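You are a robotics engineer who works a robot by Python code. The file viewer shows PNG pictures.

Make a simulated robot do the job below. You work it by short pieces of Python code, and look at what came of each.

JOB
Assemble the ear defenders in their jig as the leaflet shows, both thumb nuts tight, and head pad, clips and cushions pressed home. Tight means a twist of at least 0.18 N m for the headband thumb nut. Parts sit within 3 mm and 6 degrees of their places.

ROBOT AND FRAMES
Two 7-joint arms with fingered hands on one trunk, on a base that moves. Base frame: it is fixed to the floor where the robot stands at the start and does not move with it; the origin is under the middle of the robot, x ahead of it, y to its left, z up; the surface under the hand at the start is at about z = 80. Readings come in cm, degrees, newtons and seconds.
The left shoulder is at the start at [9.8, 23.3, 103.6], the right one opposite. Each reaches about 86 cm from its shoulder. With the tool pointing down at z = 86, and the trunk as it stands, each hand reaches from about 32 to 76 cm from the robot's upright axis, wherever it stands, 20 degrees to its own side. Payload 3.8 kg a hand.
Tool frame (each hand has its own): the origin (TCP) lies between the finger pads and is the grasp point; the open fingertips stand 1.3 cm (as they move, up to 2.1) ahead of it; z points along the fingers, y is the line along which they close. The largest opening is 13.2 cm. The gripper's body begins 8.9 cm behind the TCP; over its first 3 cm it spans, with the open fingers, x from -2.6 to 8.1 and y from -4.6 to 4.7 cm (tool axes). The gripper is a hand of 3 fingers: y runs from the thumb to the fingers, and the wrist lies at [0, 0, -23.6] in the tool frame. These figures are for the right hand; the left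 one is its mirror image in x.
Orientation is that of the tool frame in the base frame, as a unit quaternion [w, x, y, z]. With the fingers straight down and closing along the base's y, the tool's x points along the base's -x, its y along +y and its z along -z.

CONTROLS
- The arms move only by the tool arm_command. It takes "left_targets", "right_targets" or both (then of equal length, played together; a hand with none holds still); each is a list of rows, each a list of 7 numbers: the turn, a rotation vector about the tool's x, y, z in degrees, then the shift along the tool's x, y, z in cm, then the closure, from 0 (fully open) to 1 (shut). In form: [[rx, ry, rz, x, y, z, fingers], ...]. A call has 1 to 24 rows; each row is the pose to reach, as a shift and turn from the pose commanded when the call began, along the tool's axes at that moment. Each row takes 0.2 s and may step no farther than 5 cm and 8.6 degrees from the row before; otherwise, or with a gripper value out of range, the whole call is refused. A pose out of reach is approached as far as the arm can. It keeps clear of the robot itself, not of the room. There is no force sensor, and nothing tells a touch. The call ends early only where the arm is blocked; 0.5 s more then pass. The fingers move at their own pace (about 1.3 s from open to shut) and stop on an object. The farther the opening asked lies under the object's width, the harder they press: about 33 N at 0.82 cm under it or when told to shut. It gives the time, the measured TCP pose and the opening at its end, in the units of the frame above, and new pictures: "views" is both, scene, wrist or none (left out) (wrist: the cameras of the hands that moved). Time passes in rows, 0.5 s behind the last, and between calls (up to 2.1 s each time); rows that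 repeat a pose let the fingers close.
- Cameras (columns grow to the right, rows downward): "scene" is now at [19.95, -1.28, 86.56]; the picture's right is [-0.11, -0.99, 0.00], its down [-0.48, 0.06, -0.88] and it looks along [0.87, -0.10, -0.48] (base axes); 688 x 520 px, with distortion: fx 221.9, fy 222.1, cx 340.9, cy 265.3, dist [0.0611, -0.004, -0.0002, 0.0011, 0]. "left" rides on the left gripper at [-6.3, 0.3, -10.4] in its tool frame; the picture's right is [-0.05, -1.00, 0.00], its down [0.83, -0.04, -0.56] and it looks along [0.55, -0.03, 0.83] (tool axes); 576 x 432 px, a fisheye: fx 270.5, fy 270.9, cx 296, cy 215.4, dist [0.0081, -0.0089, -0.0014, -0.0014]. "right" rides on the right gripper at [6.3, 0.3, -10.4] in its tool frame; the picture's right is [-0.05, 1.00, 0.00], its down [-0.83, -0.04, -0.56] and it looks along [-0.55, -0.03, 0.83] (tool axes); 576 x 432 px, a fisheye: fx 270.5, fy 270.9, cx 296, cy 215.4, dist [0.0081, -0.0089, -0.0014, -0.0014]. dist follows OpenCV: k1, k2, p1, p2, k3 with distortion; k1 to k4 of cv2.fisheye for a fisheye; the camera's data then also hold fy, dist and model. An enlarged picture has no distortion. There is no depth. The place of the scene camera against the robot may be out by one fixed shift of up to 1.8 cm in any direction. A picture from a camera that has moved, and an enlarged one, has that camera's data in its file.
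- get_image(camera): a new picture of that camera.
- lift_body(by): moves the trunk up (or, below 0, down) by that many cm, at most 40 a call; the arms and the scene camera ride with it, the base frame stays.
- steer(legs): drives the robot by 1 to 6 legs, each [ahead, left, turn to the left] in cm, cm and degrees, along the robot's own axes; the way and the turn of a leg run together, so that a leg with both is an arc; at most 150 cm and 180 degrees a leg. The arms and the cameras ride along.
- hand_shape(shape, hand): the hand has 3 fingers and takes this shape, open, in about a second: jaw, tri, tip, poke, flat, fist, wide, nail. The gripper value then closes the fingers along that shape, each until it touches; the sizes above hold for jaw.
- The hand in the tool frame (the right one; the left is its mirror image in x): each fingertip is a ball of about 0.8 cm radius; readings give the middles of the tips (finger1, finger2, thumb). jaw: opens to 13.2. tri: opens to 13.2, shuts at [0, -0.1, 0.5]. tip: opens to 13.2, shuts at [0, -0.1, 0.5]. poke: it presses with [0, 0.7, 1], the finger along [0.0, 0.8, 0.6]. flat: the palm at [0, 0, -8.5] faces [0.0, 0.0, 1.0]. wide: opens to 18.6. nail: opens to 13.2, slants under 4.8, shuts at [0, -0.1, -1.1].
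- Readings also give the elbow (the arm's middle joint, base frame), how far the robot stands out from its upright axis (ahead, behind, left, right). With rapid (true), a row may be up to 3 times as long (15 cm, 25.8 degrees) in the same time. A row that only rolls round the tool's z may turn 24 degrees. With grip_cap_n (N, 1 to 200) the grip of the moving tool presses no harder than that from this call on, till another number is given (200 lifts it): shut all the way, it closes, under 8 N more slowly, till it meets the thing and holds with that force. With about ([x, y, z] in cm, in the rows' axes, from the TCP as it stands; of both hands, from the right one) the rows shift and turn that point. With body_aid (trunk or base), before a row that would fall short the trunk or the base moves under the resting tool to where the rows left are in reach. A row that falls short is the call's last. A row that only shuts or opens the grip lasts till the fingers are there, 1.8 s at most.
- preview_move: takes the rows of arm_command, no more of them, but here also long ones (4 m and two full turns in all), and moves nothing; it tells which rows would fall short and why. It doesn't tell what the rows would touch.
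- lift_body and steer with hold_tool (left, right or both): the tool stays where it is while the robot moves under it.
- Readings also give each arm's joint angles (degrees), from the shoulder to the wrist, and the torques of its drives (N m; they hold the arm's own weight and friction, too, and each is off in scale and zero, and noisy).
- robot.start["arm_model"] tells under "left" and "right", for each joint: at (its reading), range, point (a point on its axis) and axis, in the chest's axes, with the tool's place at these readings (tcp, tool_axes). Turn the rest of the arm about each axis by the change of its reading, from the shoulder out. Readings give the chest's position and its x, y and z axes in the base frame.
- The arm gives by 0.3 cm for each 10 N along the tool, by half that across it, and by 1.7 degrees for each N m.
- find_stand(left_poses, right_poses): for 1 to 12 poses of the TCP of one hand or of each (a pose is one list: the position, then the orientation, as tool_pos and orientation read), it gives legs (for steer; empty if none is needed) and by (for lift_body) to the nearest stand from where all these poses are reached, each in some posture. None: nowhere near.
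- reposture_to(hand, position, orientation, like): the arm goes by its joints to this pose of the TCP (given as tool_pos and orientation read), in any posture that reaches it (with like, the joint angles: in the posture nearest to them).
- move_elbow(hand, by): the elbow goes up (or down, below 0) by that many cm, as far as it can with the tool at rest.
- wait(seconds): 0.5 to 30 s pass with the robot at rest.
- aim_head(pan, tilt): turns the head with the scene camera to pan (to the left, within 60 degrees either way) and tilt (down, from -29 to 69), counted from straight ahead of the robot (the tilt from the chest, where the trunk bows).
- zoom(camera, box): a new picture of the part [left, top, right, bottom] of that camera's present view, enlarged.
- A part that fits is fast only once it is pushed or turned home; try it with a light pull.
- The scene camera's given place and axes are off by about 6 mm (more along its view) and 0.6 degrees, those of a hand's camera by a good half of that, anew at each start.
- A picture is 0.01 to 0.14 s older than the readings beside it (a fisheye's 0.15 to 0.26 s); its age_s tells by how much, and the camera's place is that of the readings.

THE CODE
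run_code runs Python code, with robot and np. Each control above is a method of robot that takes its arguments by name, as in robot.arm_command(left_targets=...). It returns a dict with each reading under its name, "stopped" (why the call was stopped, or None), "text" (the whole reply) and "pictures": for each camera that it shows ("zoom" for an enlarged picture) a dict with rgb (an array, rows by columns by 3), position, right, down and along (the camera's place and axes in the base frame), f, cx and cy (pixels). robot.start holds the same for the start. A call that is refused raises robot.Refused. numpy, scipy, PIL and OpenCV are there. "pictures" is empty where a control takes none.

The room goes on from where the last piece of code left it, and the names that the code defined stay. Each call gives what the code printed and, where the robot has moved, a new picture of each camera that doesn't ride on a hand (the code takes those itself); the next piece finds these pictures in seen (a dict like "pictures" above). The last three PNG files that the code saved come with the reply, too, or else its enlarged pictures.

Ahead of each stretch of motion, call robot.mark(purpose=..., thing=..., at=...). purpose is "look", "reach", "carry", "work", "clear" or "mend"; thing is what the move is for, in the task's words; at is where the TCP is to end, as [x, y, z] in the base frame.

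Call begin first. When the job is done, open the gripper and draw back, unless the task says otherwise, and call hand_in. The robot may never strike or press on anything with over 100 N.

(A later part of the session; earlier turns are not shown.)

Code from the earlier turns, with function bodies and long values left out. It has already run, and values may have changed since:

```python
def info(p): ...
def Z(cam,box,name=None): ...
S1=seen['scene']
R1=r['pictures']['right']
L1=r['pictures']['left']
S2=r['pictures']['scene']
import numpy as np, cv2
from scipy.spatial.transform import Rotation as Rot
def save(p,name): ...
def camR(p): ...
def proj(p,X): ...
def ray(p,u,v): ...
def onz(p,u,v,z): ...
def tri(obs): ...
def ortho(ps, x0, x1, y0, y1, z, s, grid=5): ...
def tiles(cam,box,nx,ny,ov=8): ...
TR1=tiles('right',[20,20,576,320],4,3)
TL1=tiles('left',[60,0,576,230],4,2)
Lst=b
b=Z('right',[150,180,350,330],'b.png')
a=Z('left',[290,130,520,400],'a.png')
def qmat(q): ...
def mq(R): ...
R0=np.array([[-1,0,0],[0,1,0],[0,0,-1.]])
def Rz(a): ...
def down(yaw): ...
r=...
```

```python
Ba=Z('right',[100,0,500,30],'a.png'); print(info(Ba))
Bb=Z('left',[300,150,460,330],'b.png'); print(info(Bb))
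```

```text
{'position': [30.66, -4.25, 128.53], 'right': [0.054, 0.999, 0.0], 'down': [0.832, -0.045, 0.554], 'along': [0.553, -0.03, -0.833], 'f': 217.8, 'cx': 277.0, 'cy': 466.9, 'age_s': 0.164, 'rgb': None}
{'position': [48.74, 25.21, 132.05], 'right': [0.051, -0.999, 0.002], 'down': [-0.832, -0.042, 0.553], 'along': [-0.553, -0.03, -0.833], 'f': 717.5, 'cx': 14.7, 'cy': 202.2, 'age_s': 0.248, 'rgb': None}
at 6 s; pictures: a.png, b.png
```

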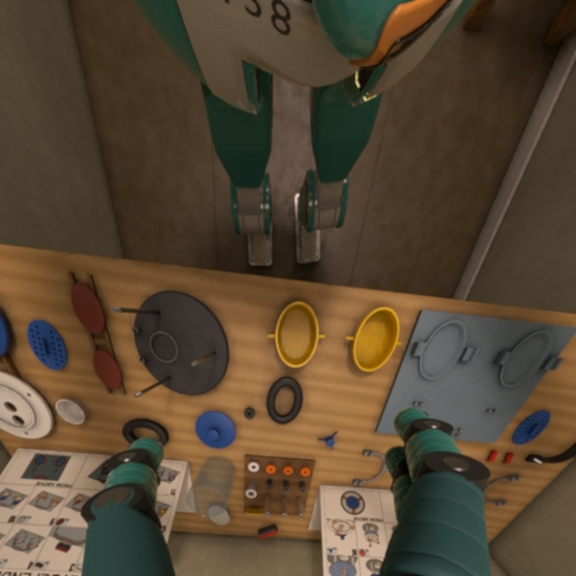

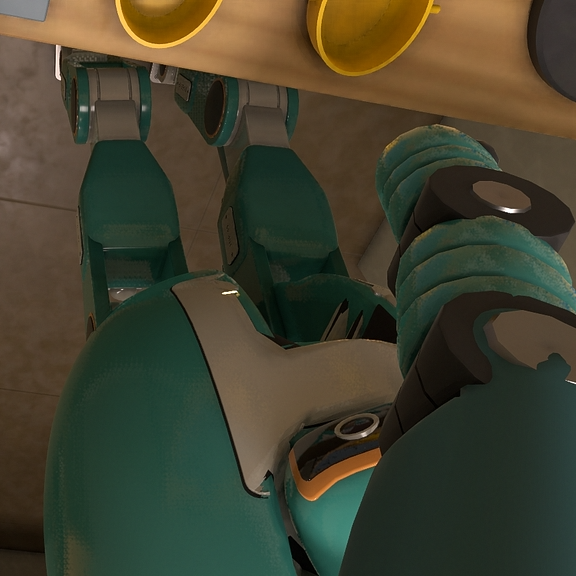

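```python
print('plate tip',tri([(Ba,368,100),(Bb,228,277)]))
print('joint L',tri([(Ba,325,205),(Bb,110,100)]))
print('joint R',tri([(Ba,252,205),(Bb,260,105)]))
print('shin top L',tri([(Ba,330,180),(Bb,115,142)]))
kin='''
def qmat(q): return Rot.from_quat([q[1],q[2],q[3],q[0]]).as_matrix()
def mq(R):
    x,y,z,w=Rot.from_matrix(R).as_quat(); return [float(w),float(x),float(y),float(z)]
R0=np.array([[-1,0,0],[0,1,0],[0,0,-1.]])
def Rz(a): return Rot.from_euler('z',a,degrees=True).as_matrix()
def Rv(v): return Rot.from_rotvec(np.radians(np.array(v,float))).as_matrix()
def down(yaw,tilt=0,tdir=0):
    # tilt: fingers lean toward the heading tdir
    ax=np.array([np.sin(np.radians(tdir)),-np.cos(np.radians(tdir)),0])
    return Rv(ax*tilt)@Rz(yaw)@R0
AM=robot.start['arm_model']
def fk(h,q,cp,cR):
    m=AM[h]; R=np.eye(3); t=np.zeros(3); pts=[]
    for i in range(7):
        a=np.array(m['axis'][i]); a=a/np.linalg.norm(a); p=np.array(m['point'][i])
        pts.append(cp+cR@(R@p+t))
        Ri=Rv(a*(q[i]-m['at'][i])); t=R@(p-Ri@p)+t; R=R@Ri
    return cp+cR@(R@np.array(m['tcp'])+t), cR@R@np.array(m['tool_axes']).T, np.array(pts)
def chest(bx,by,hd,z):
    f=(z-102.5)/(118.24-102.5); pit=30.93+(7.48-30.93)*f; x=5.41+(-1.47-5.41)*f
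    return np.array([bx,by,0])+Rz(hd)@np.array([x,-0.29,z]), Rz(hd+0.2)@Rv([0,pit,0])
from scipy.optimize import least_squares
def ik(h,p,R,cp,cR,q0,w=0.003):
    rg=np.array(AM[h]['range']); q0=np.clip(np.array(q0,float),rg[:,0]+.01,rg[:,1]-.01)
    def f(q):
        P,RR,_=fk(h,q,cp,cR)
        return np.r_[P-p,Rot.from_matrix(RR.T@R).as_rotvec()*30,(q-q0)*w]
    s=least_squares(f,q0,bounds=(rg[:,0],rg[:,1])); return s.x,np.linalg.norm(s.fun[:6]),fk(h,s.x,cp,cR)[2]
'''
open('kin.py','w').write(kin); exec(kin)
st=robot.start
for h in ['left','right']:
    print(fk(h,st[h+'_joint angles'],np.array(st['chest position']),np.array(st['chest axes']).T)[:2])
print(r.keys())
```

```text
plate tip (array([12.02957034,  6.23950019, 87.36784759]), [0.61, 0.61])
joint L (array([ 5.68027913,  9.78427469, 41.12741146]), [0.44, 0.44])
joint R (array([ 6.30584425, -9.90315912, 43.79115877]), [1.36, 1.36])
shin top L (array([ 3.77513843,  9.58244823, 49.05630672]), [0.06, 0.06])
(array([ 42.37339807,  24.86412953, 106.27770574]), array([[-1.00001592e+00,  1.25418105e-03,  4.59104345e-04],
       [ 1.29418550e-03,  9.99999262e-01,  5.90601553e-05],
       [-4.59067526e-04,  5.36959067e-05, -1.00001675e+00]]))
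(array([ 36.95703046,  -4.5592222 , 102.62090296]), array([[-1.00004931e+00,  1.93693959e-03, -8.99109016e-04],
       [ 1.91366617e-03,  9.99998443e-01,  2.83631607e-04],
       [ 8.99490438e-04,  2.88279884e-04, -1.00005081e+00]]))
dict_keys(['stopped', 'text', 'legs', 'by', 'pictures'])
at 6 s; pictures: none, as the robot has not moved
```

```python
LOG=[]; ST={}
def upd(r):
    global ST
    if 'left_tool_pos' in r:
        ST={k:v for k,v in r.items() if k not in('pictures',)}; LOG.append(ST)
    return r
r=robot.get_image(camera='left'); print(r.keys()); print(r['text'])
r=robot.preview_move(left_targets=[[0,0,0,0,0,5,0]]); print(r.keys()); print(r['text'])
a=Z('left',[90,140,190,240],'a.png'); b=Z('left',[400,170,500,270],'b.png')
def draw(p,items,name=None,scale=1):
    im=np.asarray(p['rgb']).astype('uint8').copy()
    if scale!=1: im=cv2.resize(im,None,fx=scale,fy=scale,interpolation=cv2.INTER_CUBIC)
    for it in items:
        X=np.asarray(it[0],float); col=it[1]
        uv=(proj(p,X)+.5)*scale-.5
        if X.ndim==1: cv2.drawMarker(im,tuple(int(round(v)) for v in uv),col,cv2.MARKER_CROSS,7,1)
        elif (uv>-9000).all(): cv2.polylines(im,[np.round(uv*16).astype('int32')],False,col,1,cv2.LINE_AA,4)
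    if name: save(im,name)
    return im
def ball(p,c,r=.8):
    d=np.array(c)-np.array(p['position']); d/=np.linalg.norm(d); u=np.cross(d,[.3,.5,.1]); u/=np.linalg.norm(u); v=np.cross(d,u)
    t=np.linspace(0,2*np.pi,40)[:,None]; return np.array(c)+r*(np.cos(t)*u+np.sin(t)*v)
P=np.array([42.42,24.99,121.62]); R=qmat([0.001,0,1,-0.001])
tips=[P+R@np.array(t) for t in robot.start['left_fingertips']]
draw(a,[(ball(a,t),(255,255,0)) for t in tips],'a.png'); draw(b,[(ball(b,t),(255,255,0)) for t in tips],'b.png')
```

```text
dict_keys(['stopped', 'text', 'taken', 'pictures'])
taken
dict_keys(['stopped', 'text', 'every row is in reach', 'left fingertips at the last pose, as now bent (base frame)', 'pictures'])
every row is in reach
left fingertips at the last pose, as now bent (base frame): [[43.6, 32.4, 116.2], [41.2, 32.4, 116.2], [42.4, 17.5, 116.3]]
at 6 s; pictures: scene, a.png, b.png
```

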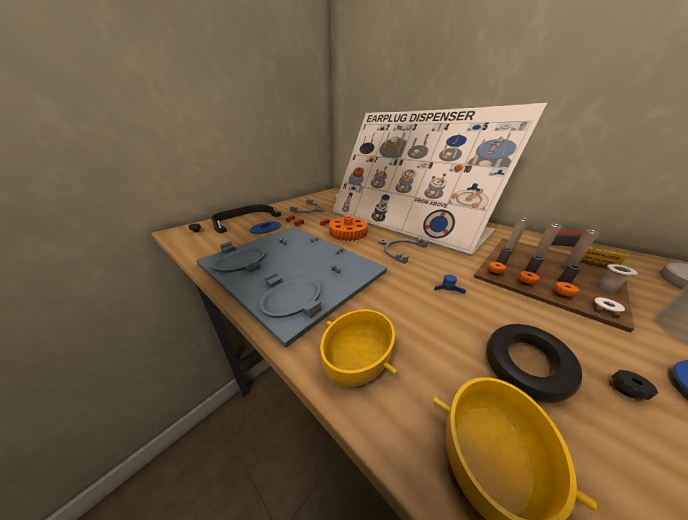

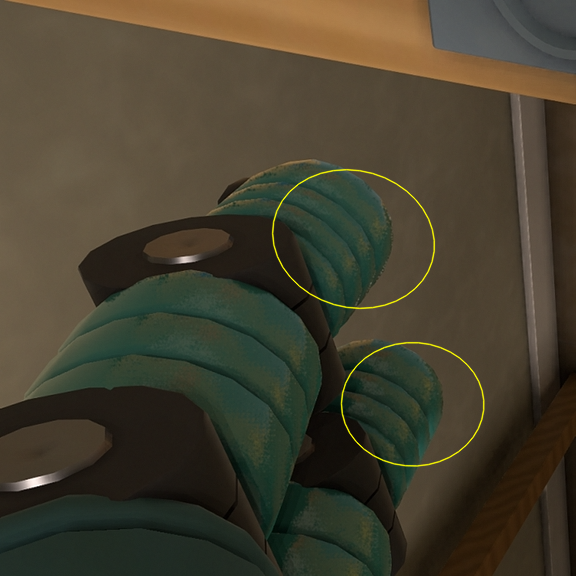

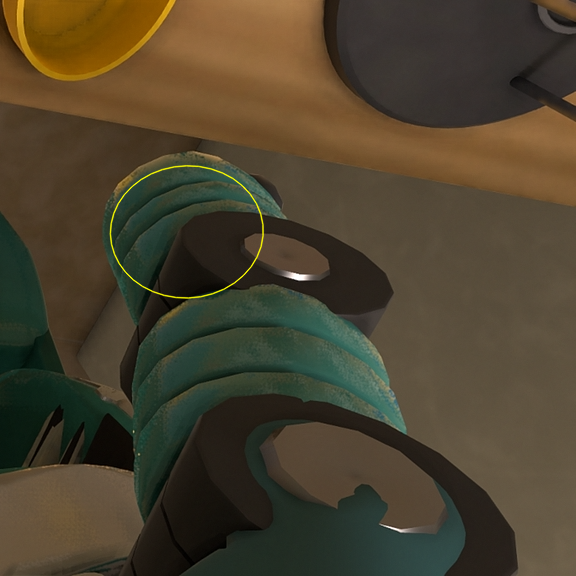

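```python
mot='''
from scipy.spatial.transform import Slerp
CMD={}; GR={'left':0.,'right':0.}; PICS=[]
def pose(h): return np.array(ST[h+'_tool_pos'],float),qmat(ST[h+'_orientation'])
def sync(*hs):
    for h in hs or ('left','right'): CMD[h]=pose(h)
def yawof(R):
    M=R@R0.T; return float(np.degrees(np.arctan2(M[1,0]-M[0,1],M[0,0]+M[1,1])))
def show(*hs):
    for h in hs or ('left','right'):
        p,R=pose(h); d=p-CMD[h][0]; dr=np.degrees(Rot.from_matrix(R@CMD[h][1].T).as_rotvec())
        print(h,p.round(2),'yaw %.1f'%yawof(R),'z',R[:,2].round(3),'w',ST[h+'_gripper_width'],'| off',d.round(2),dr.round(2))
        print('   q',ST[h+'_joint angles'],'tq',ST[h+'_joint torques'],'elb',ST[h+'_elbow'])
    print('   t',ST['t'],'base',ST['robot x, y, heading'],'chest',ST['chest position'],'out',ST['stands out'],'stopped',ST.get('stopped'))
def dense(h,wps,rnd):
    p0,Rr=CMD[h]; P=[p0]; RR=[Rr]; G=[GR[h]]
    for w in wps:
        P.append(np.array(w[0],float)); RR.append(w[1] if len(w)>1 and w[1] is not None else RR[-1]); G.append(w[2] if len(w)>2 and w[2] is not None else G[-1])
    P=np.array(P); G=np.array(G); n=len(P)-1
    sl=Slerp(np.arange(n+1),Rot.from_matrix(RR))
    u=np.linspace(0,n,n*200+1)
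    X=np.stack([np.interp(u,np.arange(n+1),P[:,k]) for k in range(3)],1)
    L=np.linalg.norm(np.diff(P,axis=0),axis=1)
    for i in range(1,n):
        if min(L[i-1],L[i])<1e-6 or rnd<=0: continue
        r=min(rnd,L[i-1]*.45,L[i]*.45); a=r/L[i-1]; b=r/L[i]
        A=P[i]+(P[i-1]-P[i])*a; B=P[i]+(P[i+1]-P[i])*b
        m=(u>=i-a)&(u<=i+b); t=np.where(u[m]<i,.5*(u[m]-i+a)/a,.5+.5*(u[m]-i)/b)[:,None]
        X[m]=(1-t)**2*A+2*t*(1-t)*P[i]+t*t*B
    return X,sl(u),np.interp(u,np.arange(n+1),G)
def plan(h,wps,v=4.5,w=8.,rnd=6,n=None,vend=None,ease=True):
    X,RR,G=dense(h,wps,rnd)
    ds=np.linalg.norm(np.diff(X,axis=0),axis=1); da=np.degrees((RR[:-1].inv()*RR[1:]).magnitude())
    rest=np.cumsum(ds[::-1])[::-1]; done=np.cumsum(ds)
    vv=np.full(len(ds),float(v))
    if ease: vv=np.minimum(vv,np.minimum(np.sqrt((vend or v/4)**2+2*1.2*rest*min(1,v/4.5)),np.sqrt((v/3)**2+2*1.8*done)))
    c=np.r_[0,np.cumsum(np.maximum(np.maximum(ds/vv,da/w),np.abs(np.diff(G))/.2)+1e-9)]
    N=n or max(1,int(np.ceil(c[-1]-1e-6)))
    idx=np.clip(np.searchsorted(c,np.arange(1,N+1)/N*c[-1]-1e-12),0,len(c)-1); idx[-1]=len(c)-1
    return [(X[i],RR[i].as_matrix(),float(G[i])) for i in idx]
def rows(h,tr):
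    p0,R=CMD[h]
    return [[float(x) for x in np.r_[np.degrees(Rot.from_matrix(R.T@t[1]).as_rotvec()),R.T@(t[0]-p0),min(1,max(0,t[2]))]] for t in tr]
def play(trs,quiet=False,**kw):
    N=max(len(t) for t in trs.values()); r=None
    for h in trs: trs[h]=trs[h]+[trs[h][-1]]*(N-len(trs[h]))
    k=int(np.ceil(N/24)); m=int(np.ceil(N/k))
    for s in range(0,N,m):
        r=upd(robot.arm_command(**{h+'_targets':rows(h,t[s:s+m]) for h,t in trs.items()},**kw))
        for h,t in trs.items():
            e=t[s:s+m][-1]; CMD[h]=(e[0].copy(),e[1].copy()); GR[h]=e[2]
        if r['stopped']: print('STOPPED',r['stopped']); print(r['text']); break
    if not quiet: show(*trs)
    return r
def go(h,wps,v=4.5,w=8.,rnd=6,vend=None,hold=0,n=None,ease=True,**kw):
    tr=plan(h,wps,v,w,rnd,n,vend,ease); return play({h:tr+[tr[-1]]*hold},**kw)
def grip(h,g,**kw): return play({h:[(CMD[h][0],CMD[h][1],g)]},**kw)
def pre(h,wps,**kw):
    tr=plan(h,wps,**kw); n=len(tr)
    if n>24: tr=tr[1::2]+tr[-1:]
    print(n,'rows;',robot.preview_move(**{h+'_targets':rows(h,tr[:24])})['text'])
def clo(wd): return 1-wd/13.2
def tag(p,cam):
    p=dict(p); p['cam']=cam; p['st']=ST; PICS.append(p); return p
def shot(cam,name=None):
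    p=tag(robot.get_image(camera=cam)['pictures'][cam],cam)
    if name: save(p,name)
    return p
FULL={}
def look(cam,X,rad,name=None):
    # enlarge round the point X, rad cm
    f=FULL.get(cam)
    if f is None or f['st'] is not ST: f=FULL[cam]=shot(cam)
    X=np.array(X,float); uv=proj(f,ball(f,X,rad)); H,W=f['rgb'].shape[:2]
    l,t=uv.min(0); r,b=uv.max(0)
    bx=[int(max(0,min(l,W-20))),int(max(0,min(t,H-20))),int(min(W,max(r,20))),int(min(H,max(b,20)))]
    p=tag(robot.zoom(camera=cam,box=bx)['pictures']['zoom'],cam)
    if name: save(p,name)
    return p
'''
open('mot.py','w').write(mot); exec(mot)
for b in [(8,3,28,106),(8,3,22,104),(9,3,25,108),(9,0,20,104),(7,3,30,104)]:
    cp,cR=chest(*b)
    out=[]
    for z in (83,95):
        q,e,pts=ik('right',np.array([85.5,-10.3,z]),down(110),cp,cR,[90,30,-40,40,100,-90,0])
        out.append((q.round(0).tolist(),round(e,2)))
    print(b,pts[1].round(1),out)
for nm,p in [('S1',S1),('S2',S2),('R1',R1)]: print(nm,proj(p,[85.5,-10.3,81.5]))
Pa=Z('scene',[535,215,610,265],'a.png'); Pb=Z('right',[255,270,315,315],'b.png')
```

```text
(8, 3, 28, 106) [ 26.8 -13.9 106.7] [([92.0, 68.0, -53.0, 49.0, 83.0, -94.0, -171.0], np.float64(0.01)), ([110.0, 72.0, -67.0, 45.0, 90.0, -102.0, -172.0], np.float64(0.47))]
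(8, 3, 22, 104) [ 25.7 -15.4 104.7] [([107.0, 62.0, -68.0, 44.0, 89.0, -92.0, -172.0], np.float64(0.25)), ([120.0, 64.0, -71.0, 41.0, 90.0, -103.0, -172.0], np.float64(1.29))]
(9, 3, 25, 108) [ 26.  -15.3 108.8] [([94.0, 62.0, -63.0, 44.0, 87.0, -89.0, -172.0], np.float64(0.05)), ([107.0, 65.0, -68.0, 43.0, 90.0, -100.0, -172.0], np.float64(0.54))]
(9, 0, 20, 104) [ 26.  -19.  104.8] [([106.0, 55.0, -59.0, 41.0, 81.0, -96.0, -170.0], np.float64(0.01)), ([122.0, 56.0, -72.0, 36.0, 90.0, -103.0, -172.0], np.float64(0.71))]
(7, 3, 30, 104) [ 27.1 -12.8 104.6] [([94.0, 73.0, -51.0, 51.0, 83.0, -96.0, -171.0], np.float64(0.01)), ([115.0, 76.0, -68.0, 46.0, 90.0, -104.0, -172.0], np.float64(0.71))]
S1 [213.58022736 285.2779335 ]
S2 [581.82666534 248.76430057]
R1 [284.34035434 290.84453052]
at 6 s; pictures: a.png, b.png
```

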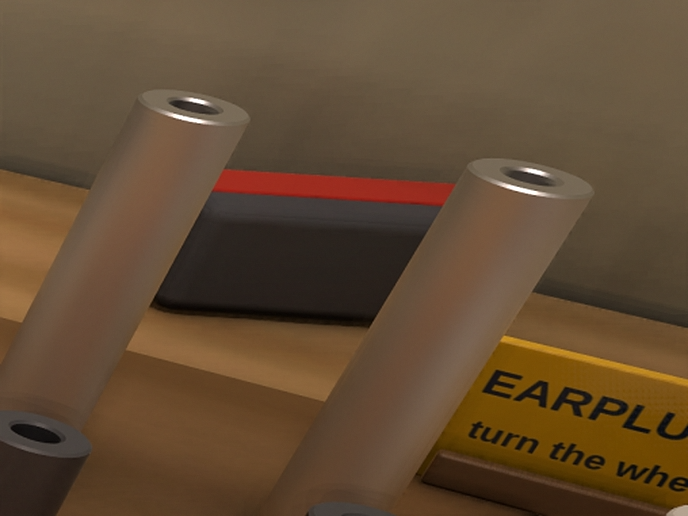

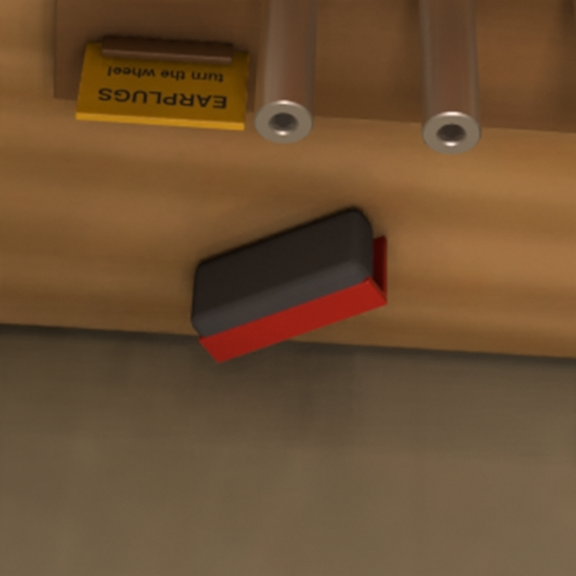

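```python
a=Z('left',[540,240,576,432],'a.png'); print(info(a))
P=np.array([36.98,-4.4,118.1]); R=R0
def boxl(P,R,lo,hi):
    c=lambda i,j,k: P+R@np.array([(lo,hi)[i][0],(lo,hi)[j][1],(lo,hi)[k][2]])
    return [np.array([c(0,0,k),c(1,0,k),c(1,1,k),c(0,1,k),c(0,0,k)]) for k in (0,1)]+[np.array([c(i,j,0),c(i,j,1)]) for i in (0,1) for j in (0,1)]
draw(a,[(l,(255,255,0)) for l in boxl(P,R,[-2.6,-4.6,-11.9],[2.8,4.7,-8.9])]+[(P+R@np.array([0,0,-23.6]),(255,0,0))],'a.png')
print('pad top corners', [onz(Pb,*uv,82.7).round(2) for uv in [(200,338),(369,277),(386,302),(219,362)]])
print('pad foot',[onz(Pb,*uv,80).round(2) for uv in [(197,264),(358,208),(385,236)]])
print('edge',[onz(Pb,*uv,80).round(2) for uv in [(5,324),(570,358)]])
print('pad foot S2',[onz(Pa,*uv,80).round(2) for uv in [(160,305),(365,325)]],'edge',[onz(Pa,*uv,80).round(2) for uv in [(5,171),(680,326)]])
```

```text
{'position': [48.74, 25.21, 132.05], 'right': [0.051, -0.999, 0.002], 'down': [-0.832, -0.042, 0.553], 'along': [-0.553, -0.03, -0.833], 'f': 285.7, 'cx': -36.8, 'cy': -36.8, 'age_s': 0.248, 'rgb': None}
pad top corners [array([ 87.52, -13.21,  82.7 ]), array([84.87, -7.56, 82.7 ]), array([86.09, -7.08, 82.7 ]), array([ 88.75, -12.71,  82.7 ])]
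pad foot [array([ 87.1 , -13.46,  80.  ]), array([84.68, -7.92, 80.  ]), array([86.07, -7.11, 80.  ])]
edge [array([ 89.78, -20.34,  80.  ]), array([92.62, -1.02, 80.  ])]
pad foot S2 [array([88.88, -6.34, 80.  ]), array([ 90.31, -10.16,  80.  ])] edge [array([96.31, -3.45, 80.  ]), array([ 94.4 , -16.11,  80.  ])]
at 6 s; pictures: a.png
```

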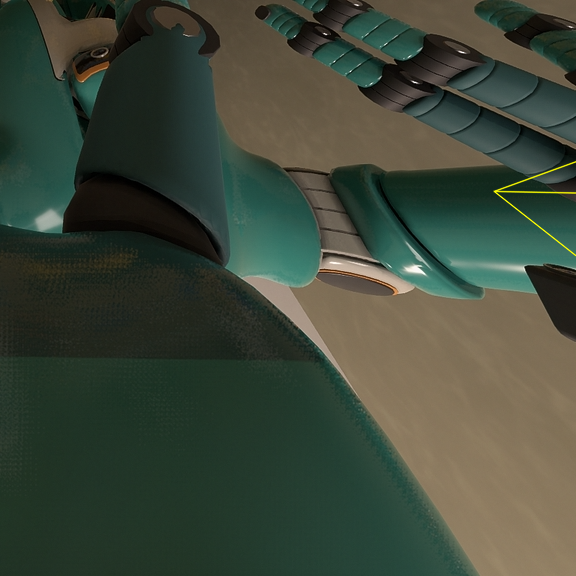

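```python
ST={'left_tool_pos':[42.42,24.99,121.62],'left_orientation':[0.001,0,1,-0.001],'right_tool_pos':[36.98,-4.4,118.1],'right_orientation':[0,0.001,1,0.001],'t':6}
FA={c:look(c,[56,-3,81],16,c+'.png') for c in ['left','right','scene']}
```

```text
at 6 s; pictures: left.png, right.png, scene.png
```

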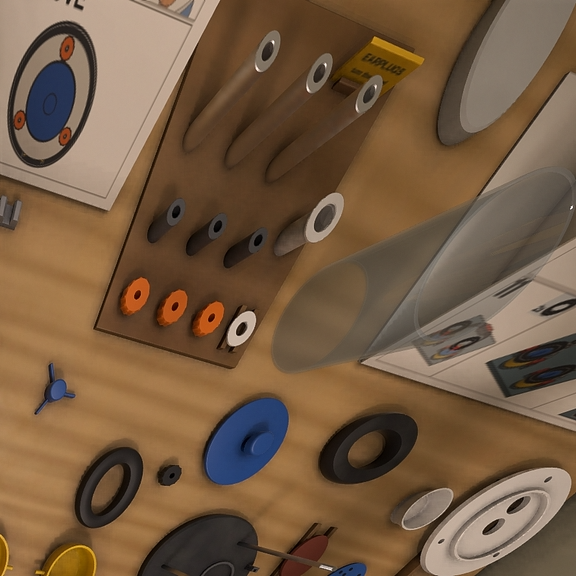

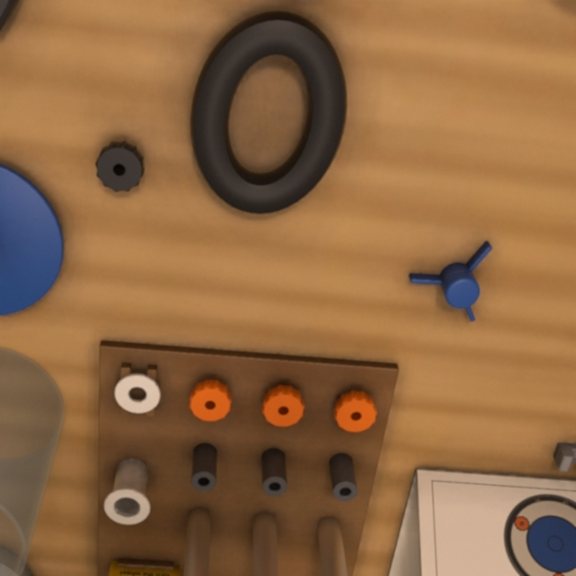

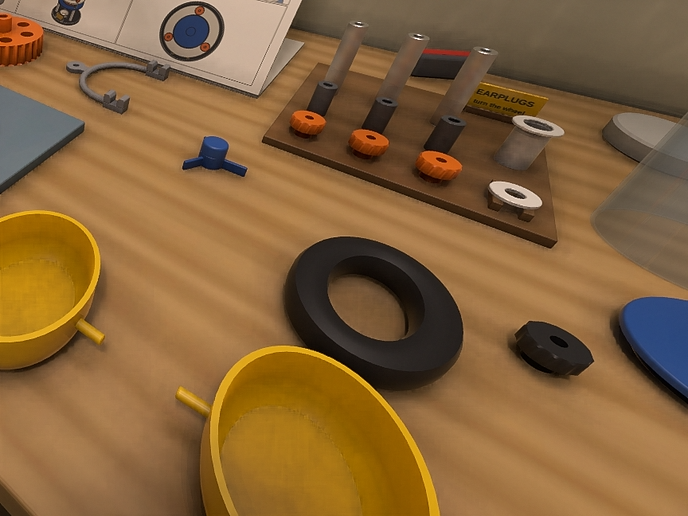

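```python
feat={'o1':[(137,295),(356,415),(308,117)],'o2':[(174,307),(283,410),(369,136.5)],'o3':[(210,318),(210,405),(441,158)],
'wash':[(241,328),(137,394),(515,193)],'nut':[(171,475),(119,169),(558,341)],'s1':[(176,212),(345,491),(326,84)],'s3':[(258,240),(204,481),(453,120)],
'bush':[(325,217),(127,507),(538,125)],'trayTL':[(95,328),(398,367),(263,137)],'leaf':[(106,210),(416,468),(258,96)]}
for k,v in feat.items():
    o=[(FA[c],*uv) for c,uv in zip(['left','right','scene'],v)]
    a,ea=tri(o[:2]); b,eb=tri(o[1:]); c,ec=tri([o[0],o[2]])
    print(k,'LR',a.round(2),ea,'RS',b.round(2),eb,'LS',c.round(2),ec)
```

```text
o1 LR [64.68  1.35 80.84] [0.32, 0.32] RS [62.62  2.25 83.85] [1.15, 1.15] LS [63.9   2.94 83.82] [0.39, 0.39]
o2 LR [64.04 -3.26 80.82] [0.3, 0.3] RS [62.14 -2.05 83.78] [1.19, 1.19] LS [63.29 -1.38 83.82] [0.37, 0.37]
o3 LR [63.43 -7.85 80.78] [0.3, 0.3] RS [61.51 -6.38 83.91] [1.18, 1.18] LS [62.73 -5.75 83.86] [0.29, 0.29]
wash LR [ 63.05 -12.55  79.82] [0.36, 0.36] RS [ 61.19 -10.78  82.94] [1.18, 1.18] LS [ 62.46 -10.26  82.85] [0.32, 0.32]
nut LR [ 48.11 -11.79  80.04] [0.33, 0.33] RS [ 47.43 -10.25  82.78] [1.11, 1.11] LS [48.39 -9.76 82.71] [0.3, 0.3]
s1 LR [69.85  0.59 82.11] [0.33, 0.33] RS [67.45  1.59 85.06] [1.21, 1.21] LS [68.71  2.31 85.15] [0.41, 0.41]
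s3 LR [68.54 -8.59 82.14] [0.37, 0.37] RS [66.35 -7.07 84.98] [1.18, 1.18] LS [67.62 -6.5  85.01] [0.37, 0.37]
bush LR [ 69.98 -13.75  82.75] [0.4, 0.4] RS [ 67.68 -11.89  85.59] [1.18, 1.18] LS [ 69.01 -11.4   85.61] [0.35, 0.35]
trayTL LR [62.48  4.22 78.79] [0.29, 0.29] RS [60.51  4.89 81.99] [1.1, 1.1] LS [61.82  5.61 81.84] [0.36, 0.36]
leaf LR [71.43  6.   77.95] [0.27, 0.27] RS [68.35  6.44 81.9 ] [1.14, 1.14] LS [70.04  7.36 81.59] [0.23, 0.23]
at 6 s; pictures: none, as the robot has not moved
```

```python
def leg(tx,ty,th):
    bx,by,hd=ST['robot x, y, heading']; d=(Rz(-hd)@np.array([tx-bx,ty-by,0]))[:2]; a=np.radians(th-hd)
    if abs(a)>1e-4: d=(Rz(-np.degrees(a)/2)[:2,:2]@d)*(a/2)/np.sin(a/2)
    return [float(d[0]),float(d[1]),float(th-hd)]
L0z=dict(Z('left',[180,0,380,200])); L0z.update(position=[48.7,25.28,116.61],right=[0.052,-0.999,0],down=[-0.83,-0.043,0.556],along=[-0.555,-0.028,-0.831])
JL1=look('left',[47,33,81],13); JR1=look('right',[45,30,81],14); JS2=look('scene',[45,33,81],13)
robot.mark(purpose='reach',thing='head pad',at=[85.5,-10.3,83])
upd(robot.lift_body(by=-11.5)); print(ST['text'])
r=upd(robot.steer(legs=[leg(8,3,27)])); sync(); show()
```

```text
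t: 7.6
left_tool_pos: [42.41, 24.96, 110.45]
left_orientation: [0.0, -0.001, 1.0, -0.001]
left_gripper_width: 13.18
left_shape: jaw
left_fingertips: [[-1.11, 7.4, 0.5], [1.18, 7.32, 0.48], [-0.03, -7.48, 0.35]]
left_joint angles: [132.3, 82.6, -61.7, 104.8, -59.6, 115.3, -28.7]
left_joint torques: [8.59, -0.18, 6.05, -2.13, -0.19, -0.06, -0.18]
left_elbow: [27.3, 46.72, 120.05]
right_tool_pos: [36.89, -4.54, 106.77]
right_orientation: [0.001, 0.001, 1.0, 0.0]
right_gripper_width: 13.2
right_shape: jaw
right_fingertips: [[1.15, 7.41, 0.5], [-1.24, 7.36, 0.48], [0.01, -7.5, 0.32]]
right_joint angles: [126.0, 46.1, -46.7, 109.3, 115.9, -115.3, 10.7]
right_joint torques: [17.49, 1.05, 6.62, -1.79, -0.03, 0.12, 0.14]
right_elbow: [39.26, -30.87, 116.47]
trunk travel left (down, up): [-36.5, 11.7]
robot x, y, heading: [-0.27, 0.29, -0.2]
stands out: [51.1, 28.0, 53.8, 37.6]
chest position: [4.36, 0.11, 106.46]
chest axes: [[0.8853, 0.0, -0.4651], [0.0, 1.0, 0.0], [0.4651, 0.0, 0.8853]]
head pan, tilt: [34.9, 31.9]
left [ 34.68  44.22 110.17] yaw 27.2 z [-0.001 -0.004 -1.   ] w 13.18 | off [0. 0. 0.] [0. 0. 0.]
   q [132.1, 82.7, -61.6, 105.0, -59.7, 115.1, -28.6] tq [9.33, -0.27, 6.16, -2.48, -0.06, 0.04, -0.14] elb [11.73, 56.96, 119.84]
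right [ 43.16  15.56 106.58] yaw 27.1 z [ 0.    -0.002 -1.   ] w 13.2 | off [0. 0. 0.] [0. 0. 0.]
   q [125.8, 46.0, -46.7, 109.4, 115.9, -115.2, 10.8] tq [17.1, 1.56, 7.09, -2.6, 0.06, 0.07, 0.09] elb [57.36, -6.9, 116.58]
   t 9.7 base [8.27, 2.78, 27.0] chest [12.24, 4.69, 106.31] out [51.1, 28.0, 53.8, 37.6] stopped None
at 10 s; pictures: scene, 076_zoom.png, 077_zoom.png, 078_zoom.png
```

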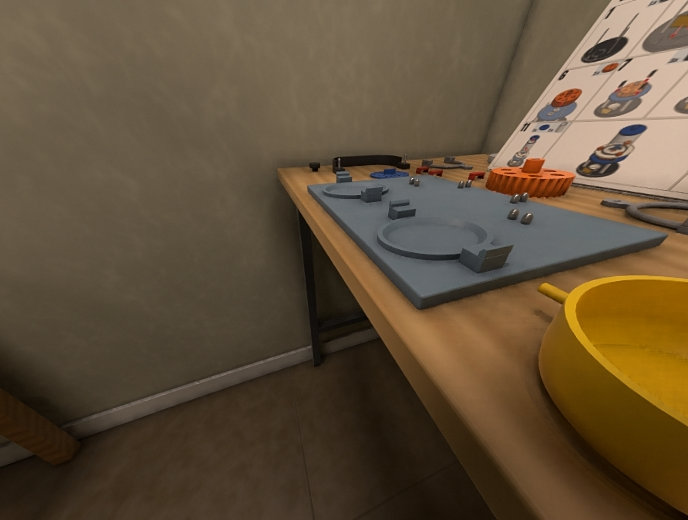

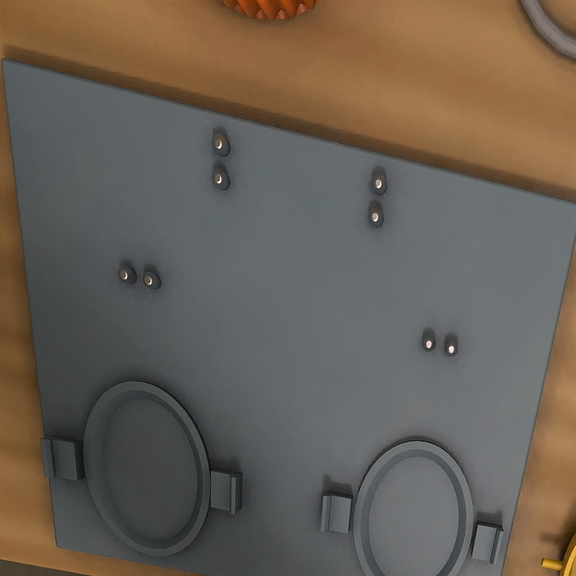

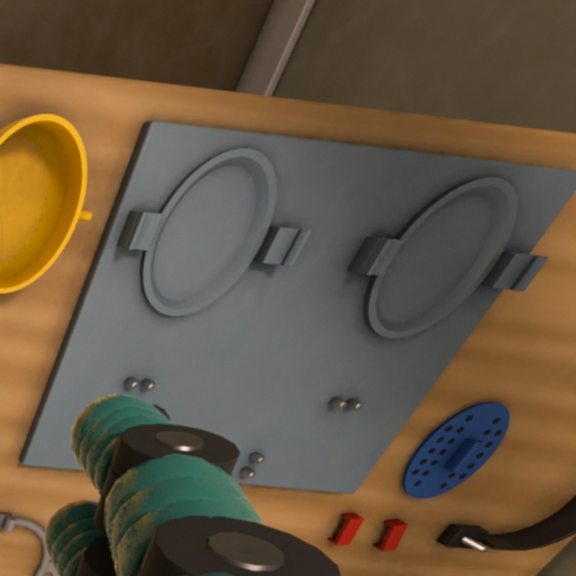

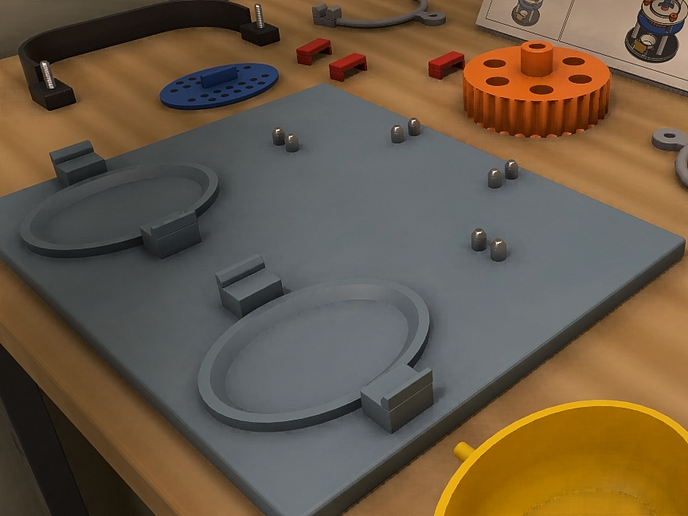

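```python
S3=shot('scene'); print(info({k:v for k,v in S3.items() if k not in('st','cam')}))
JS3=look('scene',[45,33,81],13)
JL3=look('left',[47,33,81],13); JR3=look('right',[45,33,81],14)
a=shot('left','a.png'); b=shot('right','b.png')
c=look('left',[28,8,86],14,'c.png')
```

```text
{'position': [21.83, 16.67, 90.13], 'right': [0.883, -0.47, -0.0], 'down': [-0.249, -0.467, -0.848], 'along': [0.399, 0.749, -0.529], 'f': 221.9, 'cx': 340.9, 'cy': 265.3, 'fy': 222.1, 'dist': [0.061, -0.004, -0.0, 0.001, 0.0], 'model': 'radial', 'age_s': 0.026, 'rgb': None}
at 10 s; pictures: a.png, b.png, c.png
```

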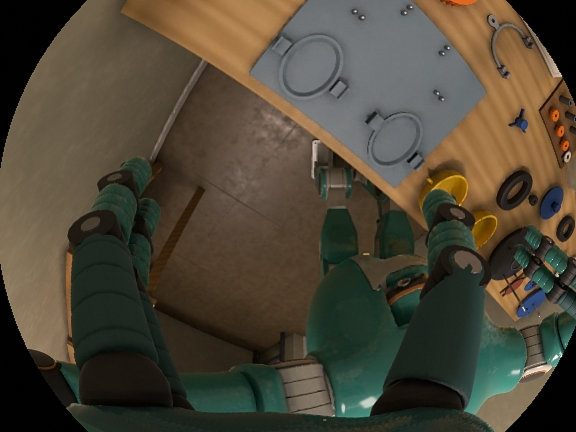

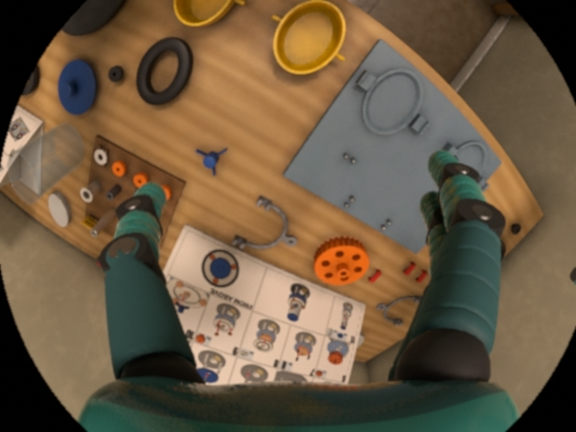

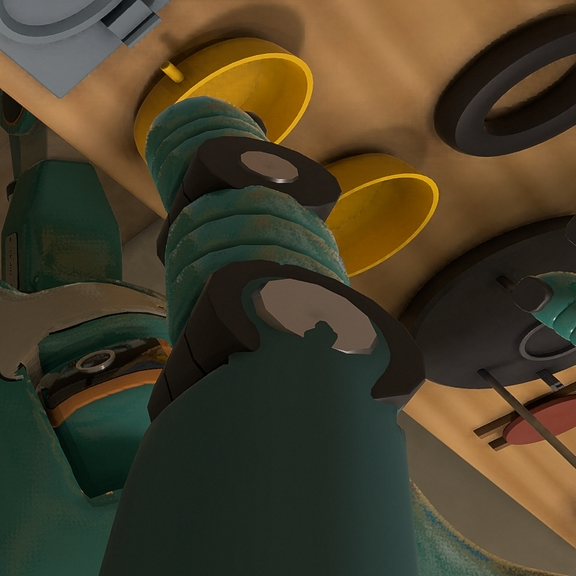

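```python
save(JL3,'a.png'); save(JR3,'b.png'); save(JS3,'c.png')
```

```text
at 10 s; pictures: a.png, b.png, c.png
```

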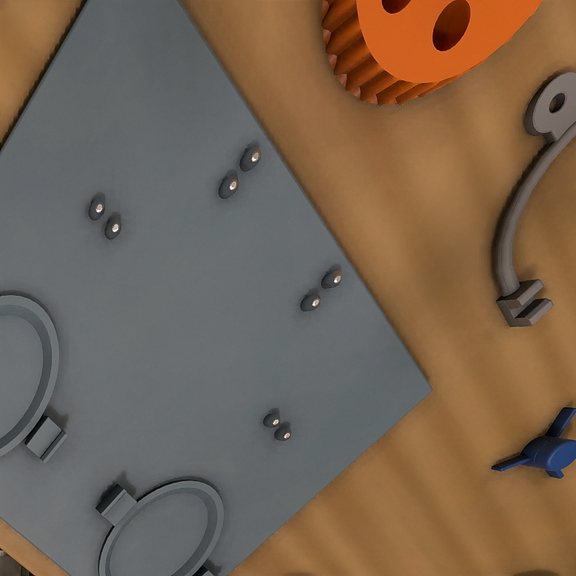

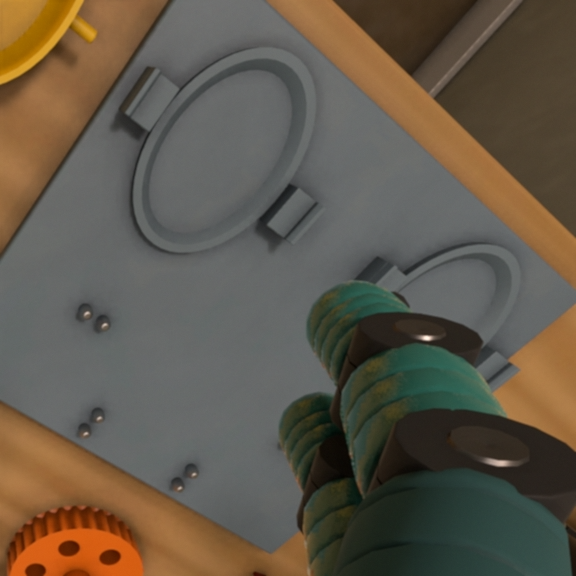

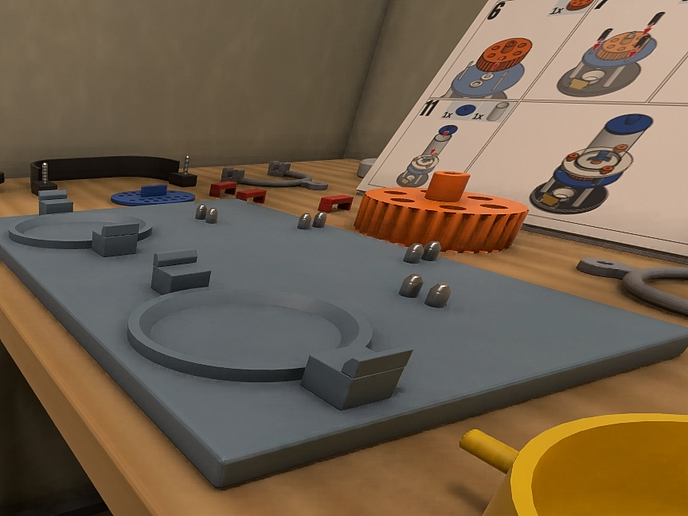

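```python
ba='''
from scipy.sparse import lil_matrix
CAL={'left':np.zeros(6),'right':np.zeros(6),'scene':np.zeros(9)}
def C(p,cal=None,ex=None):
    if p.get('fixed'): return p
    k=(cal or CAL)[p['cam']]; M=camR(p); U,_,Vt=np.linalg.svd(M); M=U@Vt
    pos=np.array(p['position'],float)+M.T@k[:3]
    if p['cam']=='scene': pos=pos+Rz(p['st'].get('robot x, y, heading',[0,0,0])[2])@k[6:9]
    M2=(M.T@Rv(k[3:6]))
    if ex is not None: pos=pos+ex[:3]; M2=Rv(ex[3:6])@M2
    q=dict(p); q.update(position=pos,right=M2[:,0],down=M2[:,1],along=M2[:,2],fixed=True); return q
OBS=[]
def add(p,d,sig=1.2):
    for k,uv in d.items(): OBS.append((p,k,np.array(uv,float),sig))
def BA(extra=None,verbose=True,sp=.05,sr=.08):
    global PT
    names=sorted({o[1] for o in OBS if sum(1 for q in OBS if q[1]==o[1])>1}); ob=[o for o in OBS if o[1] in names]
    views=[]
    for o in ob:
        if not any(o[0] is v for v in views): views.append(o[0])
    keys=sorted({(v['cam'],v['st']['t']) for v in views})
    X0=np.array([tri([(C(o[0]),*o[2]) for o in ob if o[1]==n])[0] for n in names])
    x0=np.r_[CAL['left'],CAL['right'],CAL['scene'],np.zeros(6*len(keys)),X0.ravel()]
    sg=np.r_[[.25]*3,[.25]*3,[.25]*3,[.25]*3,[.4]*3,[.4]*3,[.9]*3,([sp]*3+[sr]*3)*len(keys)]
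    grp=[([names.index(o[1]) for o in ob if o[0] is v],np.array([o[2] for o in ob if o[0] is v]),np.array([o[3] for o in ob if o[0] is v])) for v in views]
    def un(x): return {'left':x[:6],'right':x[6:12],'scene':x[12:21]},x[21:len(sg)].reshape(-1,6),x[len(sg):].reshape(-1,3)
    def f(x,parts=False):
        cal,ex,X=un(x); out=[]
        for v,(ii,uv,s) in zip(views,grp):
            out.append(((proj(C(v,cal,ex[keys.index((v['cam'],v['st']['t']))]),X[ii])-uv)/s[:,None]).ravel())
        if parts: return out
        out.append(x[:len(sg)]/sg)
        if extra: out.append(np.array(extra(dict(zip(names,X)),cal)))
        return np.concatenate(out)
    s=least_squares(f,x0,loss='soft_l1',f_scale=2.); cal,ex,X=un(s.x)
    for k in cal: CAL[k]=cal[k].copy()
    PT=dict(zip(names,X)); sd=np.sqrt(np.diag(np.linalg.pinv(s.jac.T@s.jac)))
    if verbose:
        for k,a,b in [('left',0,6),('right',6,12),('scene',12,21)]: print(k,CAL[k].round(2),'+-',sd[a:b].round(2))
        for v,(ii,uv,sg_),o in zip(views,grp,f(s.x,True)):
            e=np.linalg.norm(o.reshape(-1,2),axis=1); print(v['cam'],v['st']['t'],'rms %.1f'%np.sqrt((e**2).mean()),[names[i] for i,q in zip(ii,e) if q>3],end=' | ')
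        print(); print('ex',{k:e.round(2).tolist() for k,e in zip(keys,ex) if np.abs(e/np.array([sp]*3+[sr]*3)).max()>1.5})
    return PT
'''
open('ba.py','w').write(ba); exec(ba)
L0z['cam']='left'; L0z['st']={'t':0}
add(JL1,dict(pLo=(125,274),pLi=(150,280),tLf=(219,143),tLn=(218,179),tRf=(378,183),tRn=(375,217),pRi=(429,344),pRo=(451,349),cFL=(3,59),cNL=(56,546)))
add(L0z,dict(tLf=(66,35),tLn=(67,76),tRf=(247,82),tRn=(245,121),pRi=(307,263),pRo=(331,268),cFR=(475,108),cNR=(369,540)))
add(JL3,dict(pLo=(99,208),pLi=(115,228),tLf=(255,156),tLn=(233,185),tRf=(336,278),tRn=(315,301),pRi=(275,421),pRo=(286,434),cFR=(432,390)))
add(JR3,dict(pRo=(87,315),pRi=(104,326),tRf=(86,432),tRn=(100,417),tLf=(180,486),tLn=(194,473),cFL=(273,553)))
add(JR1,dict(pRo=(134,386),pRi=(151,387),pLi=(341,405),pLo=(357,405),tLn=(260,459),tLf=(250,474),cNR=(149,121),cFR=(24,464),cFL=(356,492)))
add(JS2,dict(pLo=(278,129),pLi=(292,136),tLn=(397,126),tLf=(414,119),tRn=(495,171),tRf=(512,161),pRi=(479,230),pRo=(499,241),cFL=(324,84),cFR=(686,241)))
add(JS3,dict(pLo=(202,205),pLi=(213,208),tLn=(307,214),tLf=(322,212),tRn=(417,244),tRf=(436,242),pRi=(416,276),pRo=(445,283),cNR=(221,463)))
for i,c in enumerate(['left','right','scene']): add(FA[c],{k:v[i] for k,v in feat.items()})
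BA()
for k,v in PT.items(): print(k,v.round(2))
```

```text
left [ 0.37 -0.07  0.21 -0.17 -0.11 -0.04] +- [0.19 0.19 0.22 0.2  0.14 0.17]
right [ 0.22  0.32 -0.13 -0.34  0.11 -0.22] +- [0.18 0.22 0.19 0.21 0.17 0.16]
scene [ 0.08  0.23 -0.12 -0.13  0.13  0.19 -0.74 -1.12 -0.68] +- [0.38 0.39 0.38 0.21 0.19 0.18 0.4  0.41 0.45]
left 6 rms 0.6 [] | left 0 rms 0.6 [] | left 9.7 rms 0.7 [] | right 9.7 rms 0.9 [] | right 6 rms 1.1 [] | scene 6 rms 0.8 [] | scene 9.7 rms 0.5 [] | left 6 rms 0.6 [] | right 6 rms 0.3 [] | scene 6 rms 0.5 [] | 
ex {}
bush [ 69.43 -13.1   83.95]
cFL [58.44 48.26 80.91]
cFR [54.4  18.51 80.63]
cNR [30.57 21.83 80.65]
leaf [70.49  6.16 79.8 ]
nut [ 48.08 -11.31  81.12]
o1 [64.22  1.68 82.11]
o2 [63.6  -2.81 82.08]
o3 [62.95 -7.32 82.18]
pLi [49.81 42.18 81.86]
pLo [49.98 43.52 81.86]
pRi [47.64 26.63 81.78]
pRo [47.47 25.32 81.81]
s1 [69.21  0.97 83.43]
s3 [68.02 -8.05 83.34]
tLf [55.73 37.59 81.84]
tLn [54.35 37.8  81.86]
tRf [54.6  29.47 81.8 ]
tRn [53.22 29.67 81.77]
trayTL [62.06  4.45 80.12]
wash [ 62.64 -11.93  81.14]
at 10 s; pictures: none, as the robot has not moved
```

```python
def ex1(P,cal):
    z=np.array([P[k][2] for k in ['pLi','pLo','pRi','pRo','tLf','tLn','tRf','tRn']]); c=np.array([P[k][2] for k in ['cFL','cFR','cNR']])
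    return np.r_[(z-z.mean())/.01,(c-c.mean())/.03]
BA(ex1); print({k:PT[k].round(2).tolist() for k in ['cFL','cFR','cNR','pLo','pRo','leaf']})
for p,c in [(S1,'scene'),(S2,'scene'),(R1,'right'),(L1,'left'),(Pa,'scene'),(Pb,'right'),(Lst,'left')]+[(t,'right') for t in TR1]+[(t,'left') for t in TL1]: p['cam']=c; p['st']={'t':6}
def T(*o): 
    X,e=tri([(C(p),u,v) for p,u,v in o]); return X.round(2),e
def O(p,u,v,z): return onz(C(p),u,v,z).round(2)
print('Lleaf topR',T((S2,546,103),(S1,96,179),(R1,349,373)))
print('Lleaf topL',T((S2,365,112),(R1,498,351)))
print('Rleaf topR',T((S1,420,182),(R1,32,303)), 'topL',O(S1,294,183,102),'bl',O(S1,320,302,79.6),'br',O(S1,445,269,79.6))
print('pad',[O(Pb,*uv,82.3) for uv in [(200,338),(369,277),(386,302),(219,362)]],[O(Pb,*uv,79.5) for uv in [(197,264),(358,208),(385,236)]])
print('edge',[O(Pb,*uv,79.5) for uv in [(5,324),(570,358)]],[O(Pa,*uv,79.5) for uv in [(5,171),(680,326)]], O(Pa,160,305,79.5))
print('spacer',T((Pa,530,177),(Pb,284,122)),T((Pa,194,105),(Pb,451,132)))
S3c=C(S3); print('baseboard',O(S3,70,440,0),O(S3,305,360,0), 'table corner',O(S3,279,168,79.5),O(L1,80,129,79.5))
a=look('right',[85,-10,81],9,'a.png')
```

```text
left [ 0.37 -0.03  0.25 -0.23 -0.11  0.01] +- [0.19 0.19 0.22 0.2  0.14 0.17]
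right [ 0.3   0.3  -0.13 -0.29  0.04 -0.27] +- [0.18 0.21 0.19 0.19 0.16 0.16]
scene [ 0.07  0.22 -0.13 -0.3   0.16  0.12 -0.74 -1.09 -0.6 ] +- [0.38 0.39 0.38 0.14 0.18 0.16 0.4  0.41 0.44]
left 6 rms 0.7 [] | left 0 rms 0.6 [] | left 9.7 rms 0.6 [] | right 9.7 rms 1.0 [] | right 6 rms 1.0 [] | scene 6 rms 0.9 [] | scene 9.7 rms 0.6 [] | left 6 rms 0.6 [] | right 6 rms 0.3 [] | scene 6 rms 0.6 [] | 
ex {}
{'cFL': [58.4, 48.29, 80.76], 'cFR': [54.28, 18.49, 80.74], 'cNR': [30.51, 21.79, 80.75], 'pLo': [49.9, 43.47, 81.84], 'pRo': [47.38, 25.28, 81.84], 'leaf': [70.33, 6.15, 79.89]}
Lleaf topR (array([ 86.05,   3.8 , 106.32]), [0.31, 0.84, 0.54])
Lleaf topL (array([ 90.63,  45.78, 106.61]), [0.14, 0.14])
Rleaf topR (array([ 69.3 , -74.01, 106.37]), [0.6, 0.6]) topL [ 2495.85 -1114.21   102.  ] bl [ 61.16 -30.92  79.6 ] br [ 56.36 -76.02  79.6 ]
pad [array([ 89.19, -12.97,  82.3 ]), array([86.43, -7.2 , 82.3 ]), array([87.68, -6.71, 82.3 ]), array([ 90.45, -12.45,  82.3 ])] [array([ 88.83, -13.24,  79.5 ]), array([86.3 , -7.58, 79.5 ]), array([87.73, -6.75, 79.5 ])]
edge [array([ 91.63, -20.26,  79.5 ]), array([94.41, -0.5 , 79.5 ])] [array([93.71, -4.84, 79.5 ]), array([ 91.92, -17.28,  79.5 ])] [86.54 -7.67 79.5 ]
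spacer (array([73.44, -8.82, 87.82]), [0.05, 0.05]) (array([73.99, -4.33, 87.88]), [0.04, 0.04])
baseboard [-38.47  88.43   0.  ] [36.94 77.72  0.  ] table corner [37.31 78.54 79.5 ] [36.3  76.94 79.5 ]
at 10 s; pictures: a.png
```

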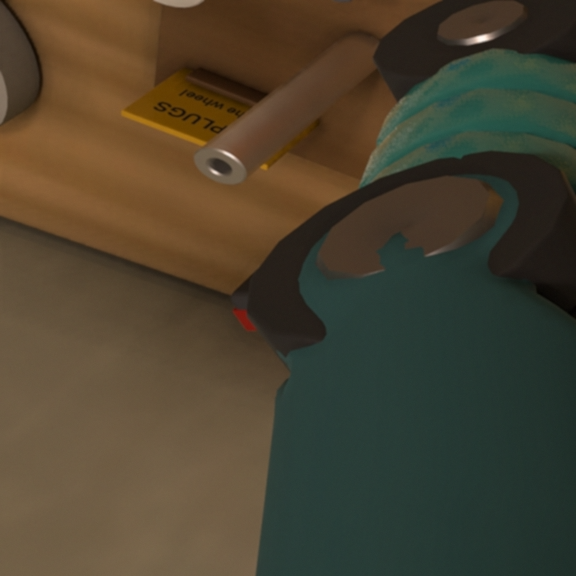

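```python
def cur(): return np.array(ST['chest position']),np.array(ST['chest axes']).T
def chk(h,p,R,q0=None):
    q,e,pts=ik(h,np.array(p,float),R,*cur(),q0 if q0 is not None else ST[h+'_joint angles']); print('ik',q.round(0),'err %.2f'%e,'elb',pts[3].round(0),'sh-wr %.1f'%np.linalg.norm(pts[5]-pts[1])); return q
Rp=down(-66,6,24)
chk('right',[88,-10,81.5],Rp); chk('right',[86.5,-10.6,90],Rp)
W=[([74,-7,99],down(-50,6,24),clo(6)),([86.3,-10.7,90],Rp,clo(4.6))]
pre('right',W+[([88,-10,81.5],Rp)])
```

```text
ik [ 96.  70. -63.  49.  89. -83.   5.] err 0.00 elb [ 58. -23. 106.] sh-wr 58.8
ik [103.  75. -62.  55.  89. -92.   8.] err 0.00 elb [ 58. -25. 109.] sh-wr 57.6
17 rows; every row is in reach
right fingertips at the last pose, as now bent (base frame): [[94.3, -6.0, 81.7], [95.2, -8.2, 81.7], [81.2, -13.1, 80.3]]
at 10 s; pictures: scene
```

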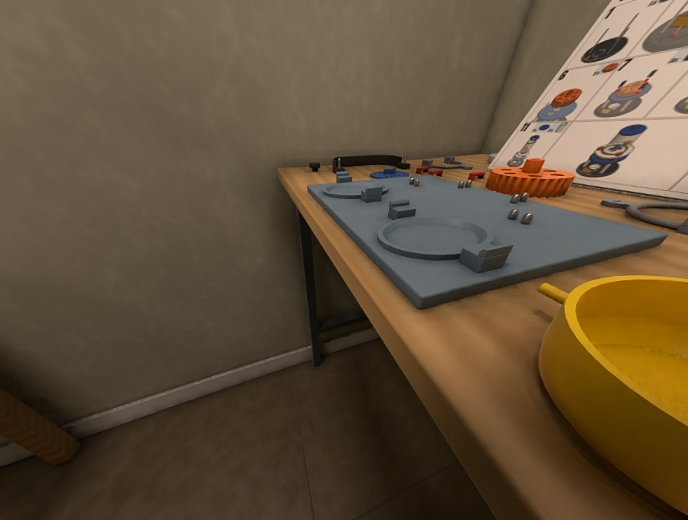

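```python
Rp=down(-66,5,24)
robot.mark(purpose='reach',thing='head pad',at=[88,-10,81.5])
go('right',[([74,-7,99],down(-50,5,24),clo(6)),([86.3,-10.7,90],Rp,clo(4.6))])
print(ST['right_fingertips'])
a=shot('right','a.png'); PADb=look('right',[88,-10,81],5,'b.png')
c=look('left',pose('right')[0]+[0,0,8],16,'c.png')
```

```text
right [ 86.21 -10.7   89.88] yaw -66.0 z [ 0.074  0.037 -0.997] w 4.45 | off [-0.09  0.   -0.12] [0.12 0.3  0.03]
   q [106.7, 75.4, -71.9, 54.1, 95.1, -89.5, 6.8] tq [17.81, 4.33, 6.66, -0.46, -0.01, 0.12, 0.14] elb [57.32, -24.33, 111.25]
   t 13.2 base [8.29, 2.78, 27.1] chest [12.17, 4.64, 106.75] out [69.5, 28.0, 53.9, 53.8] stopped None
[[1.18, 2.94, 0.54], [-1.18, 3.03, 0.55], [0.05, -3.23, 0.43]]
at 13 s; pictures: scene, a.png, b.png, c.png
```

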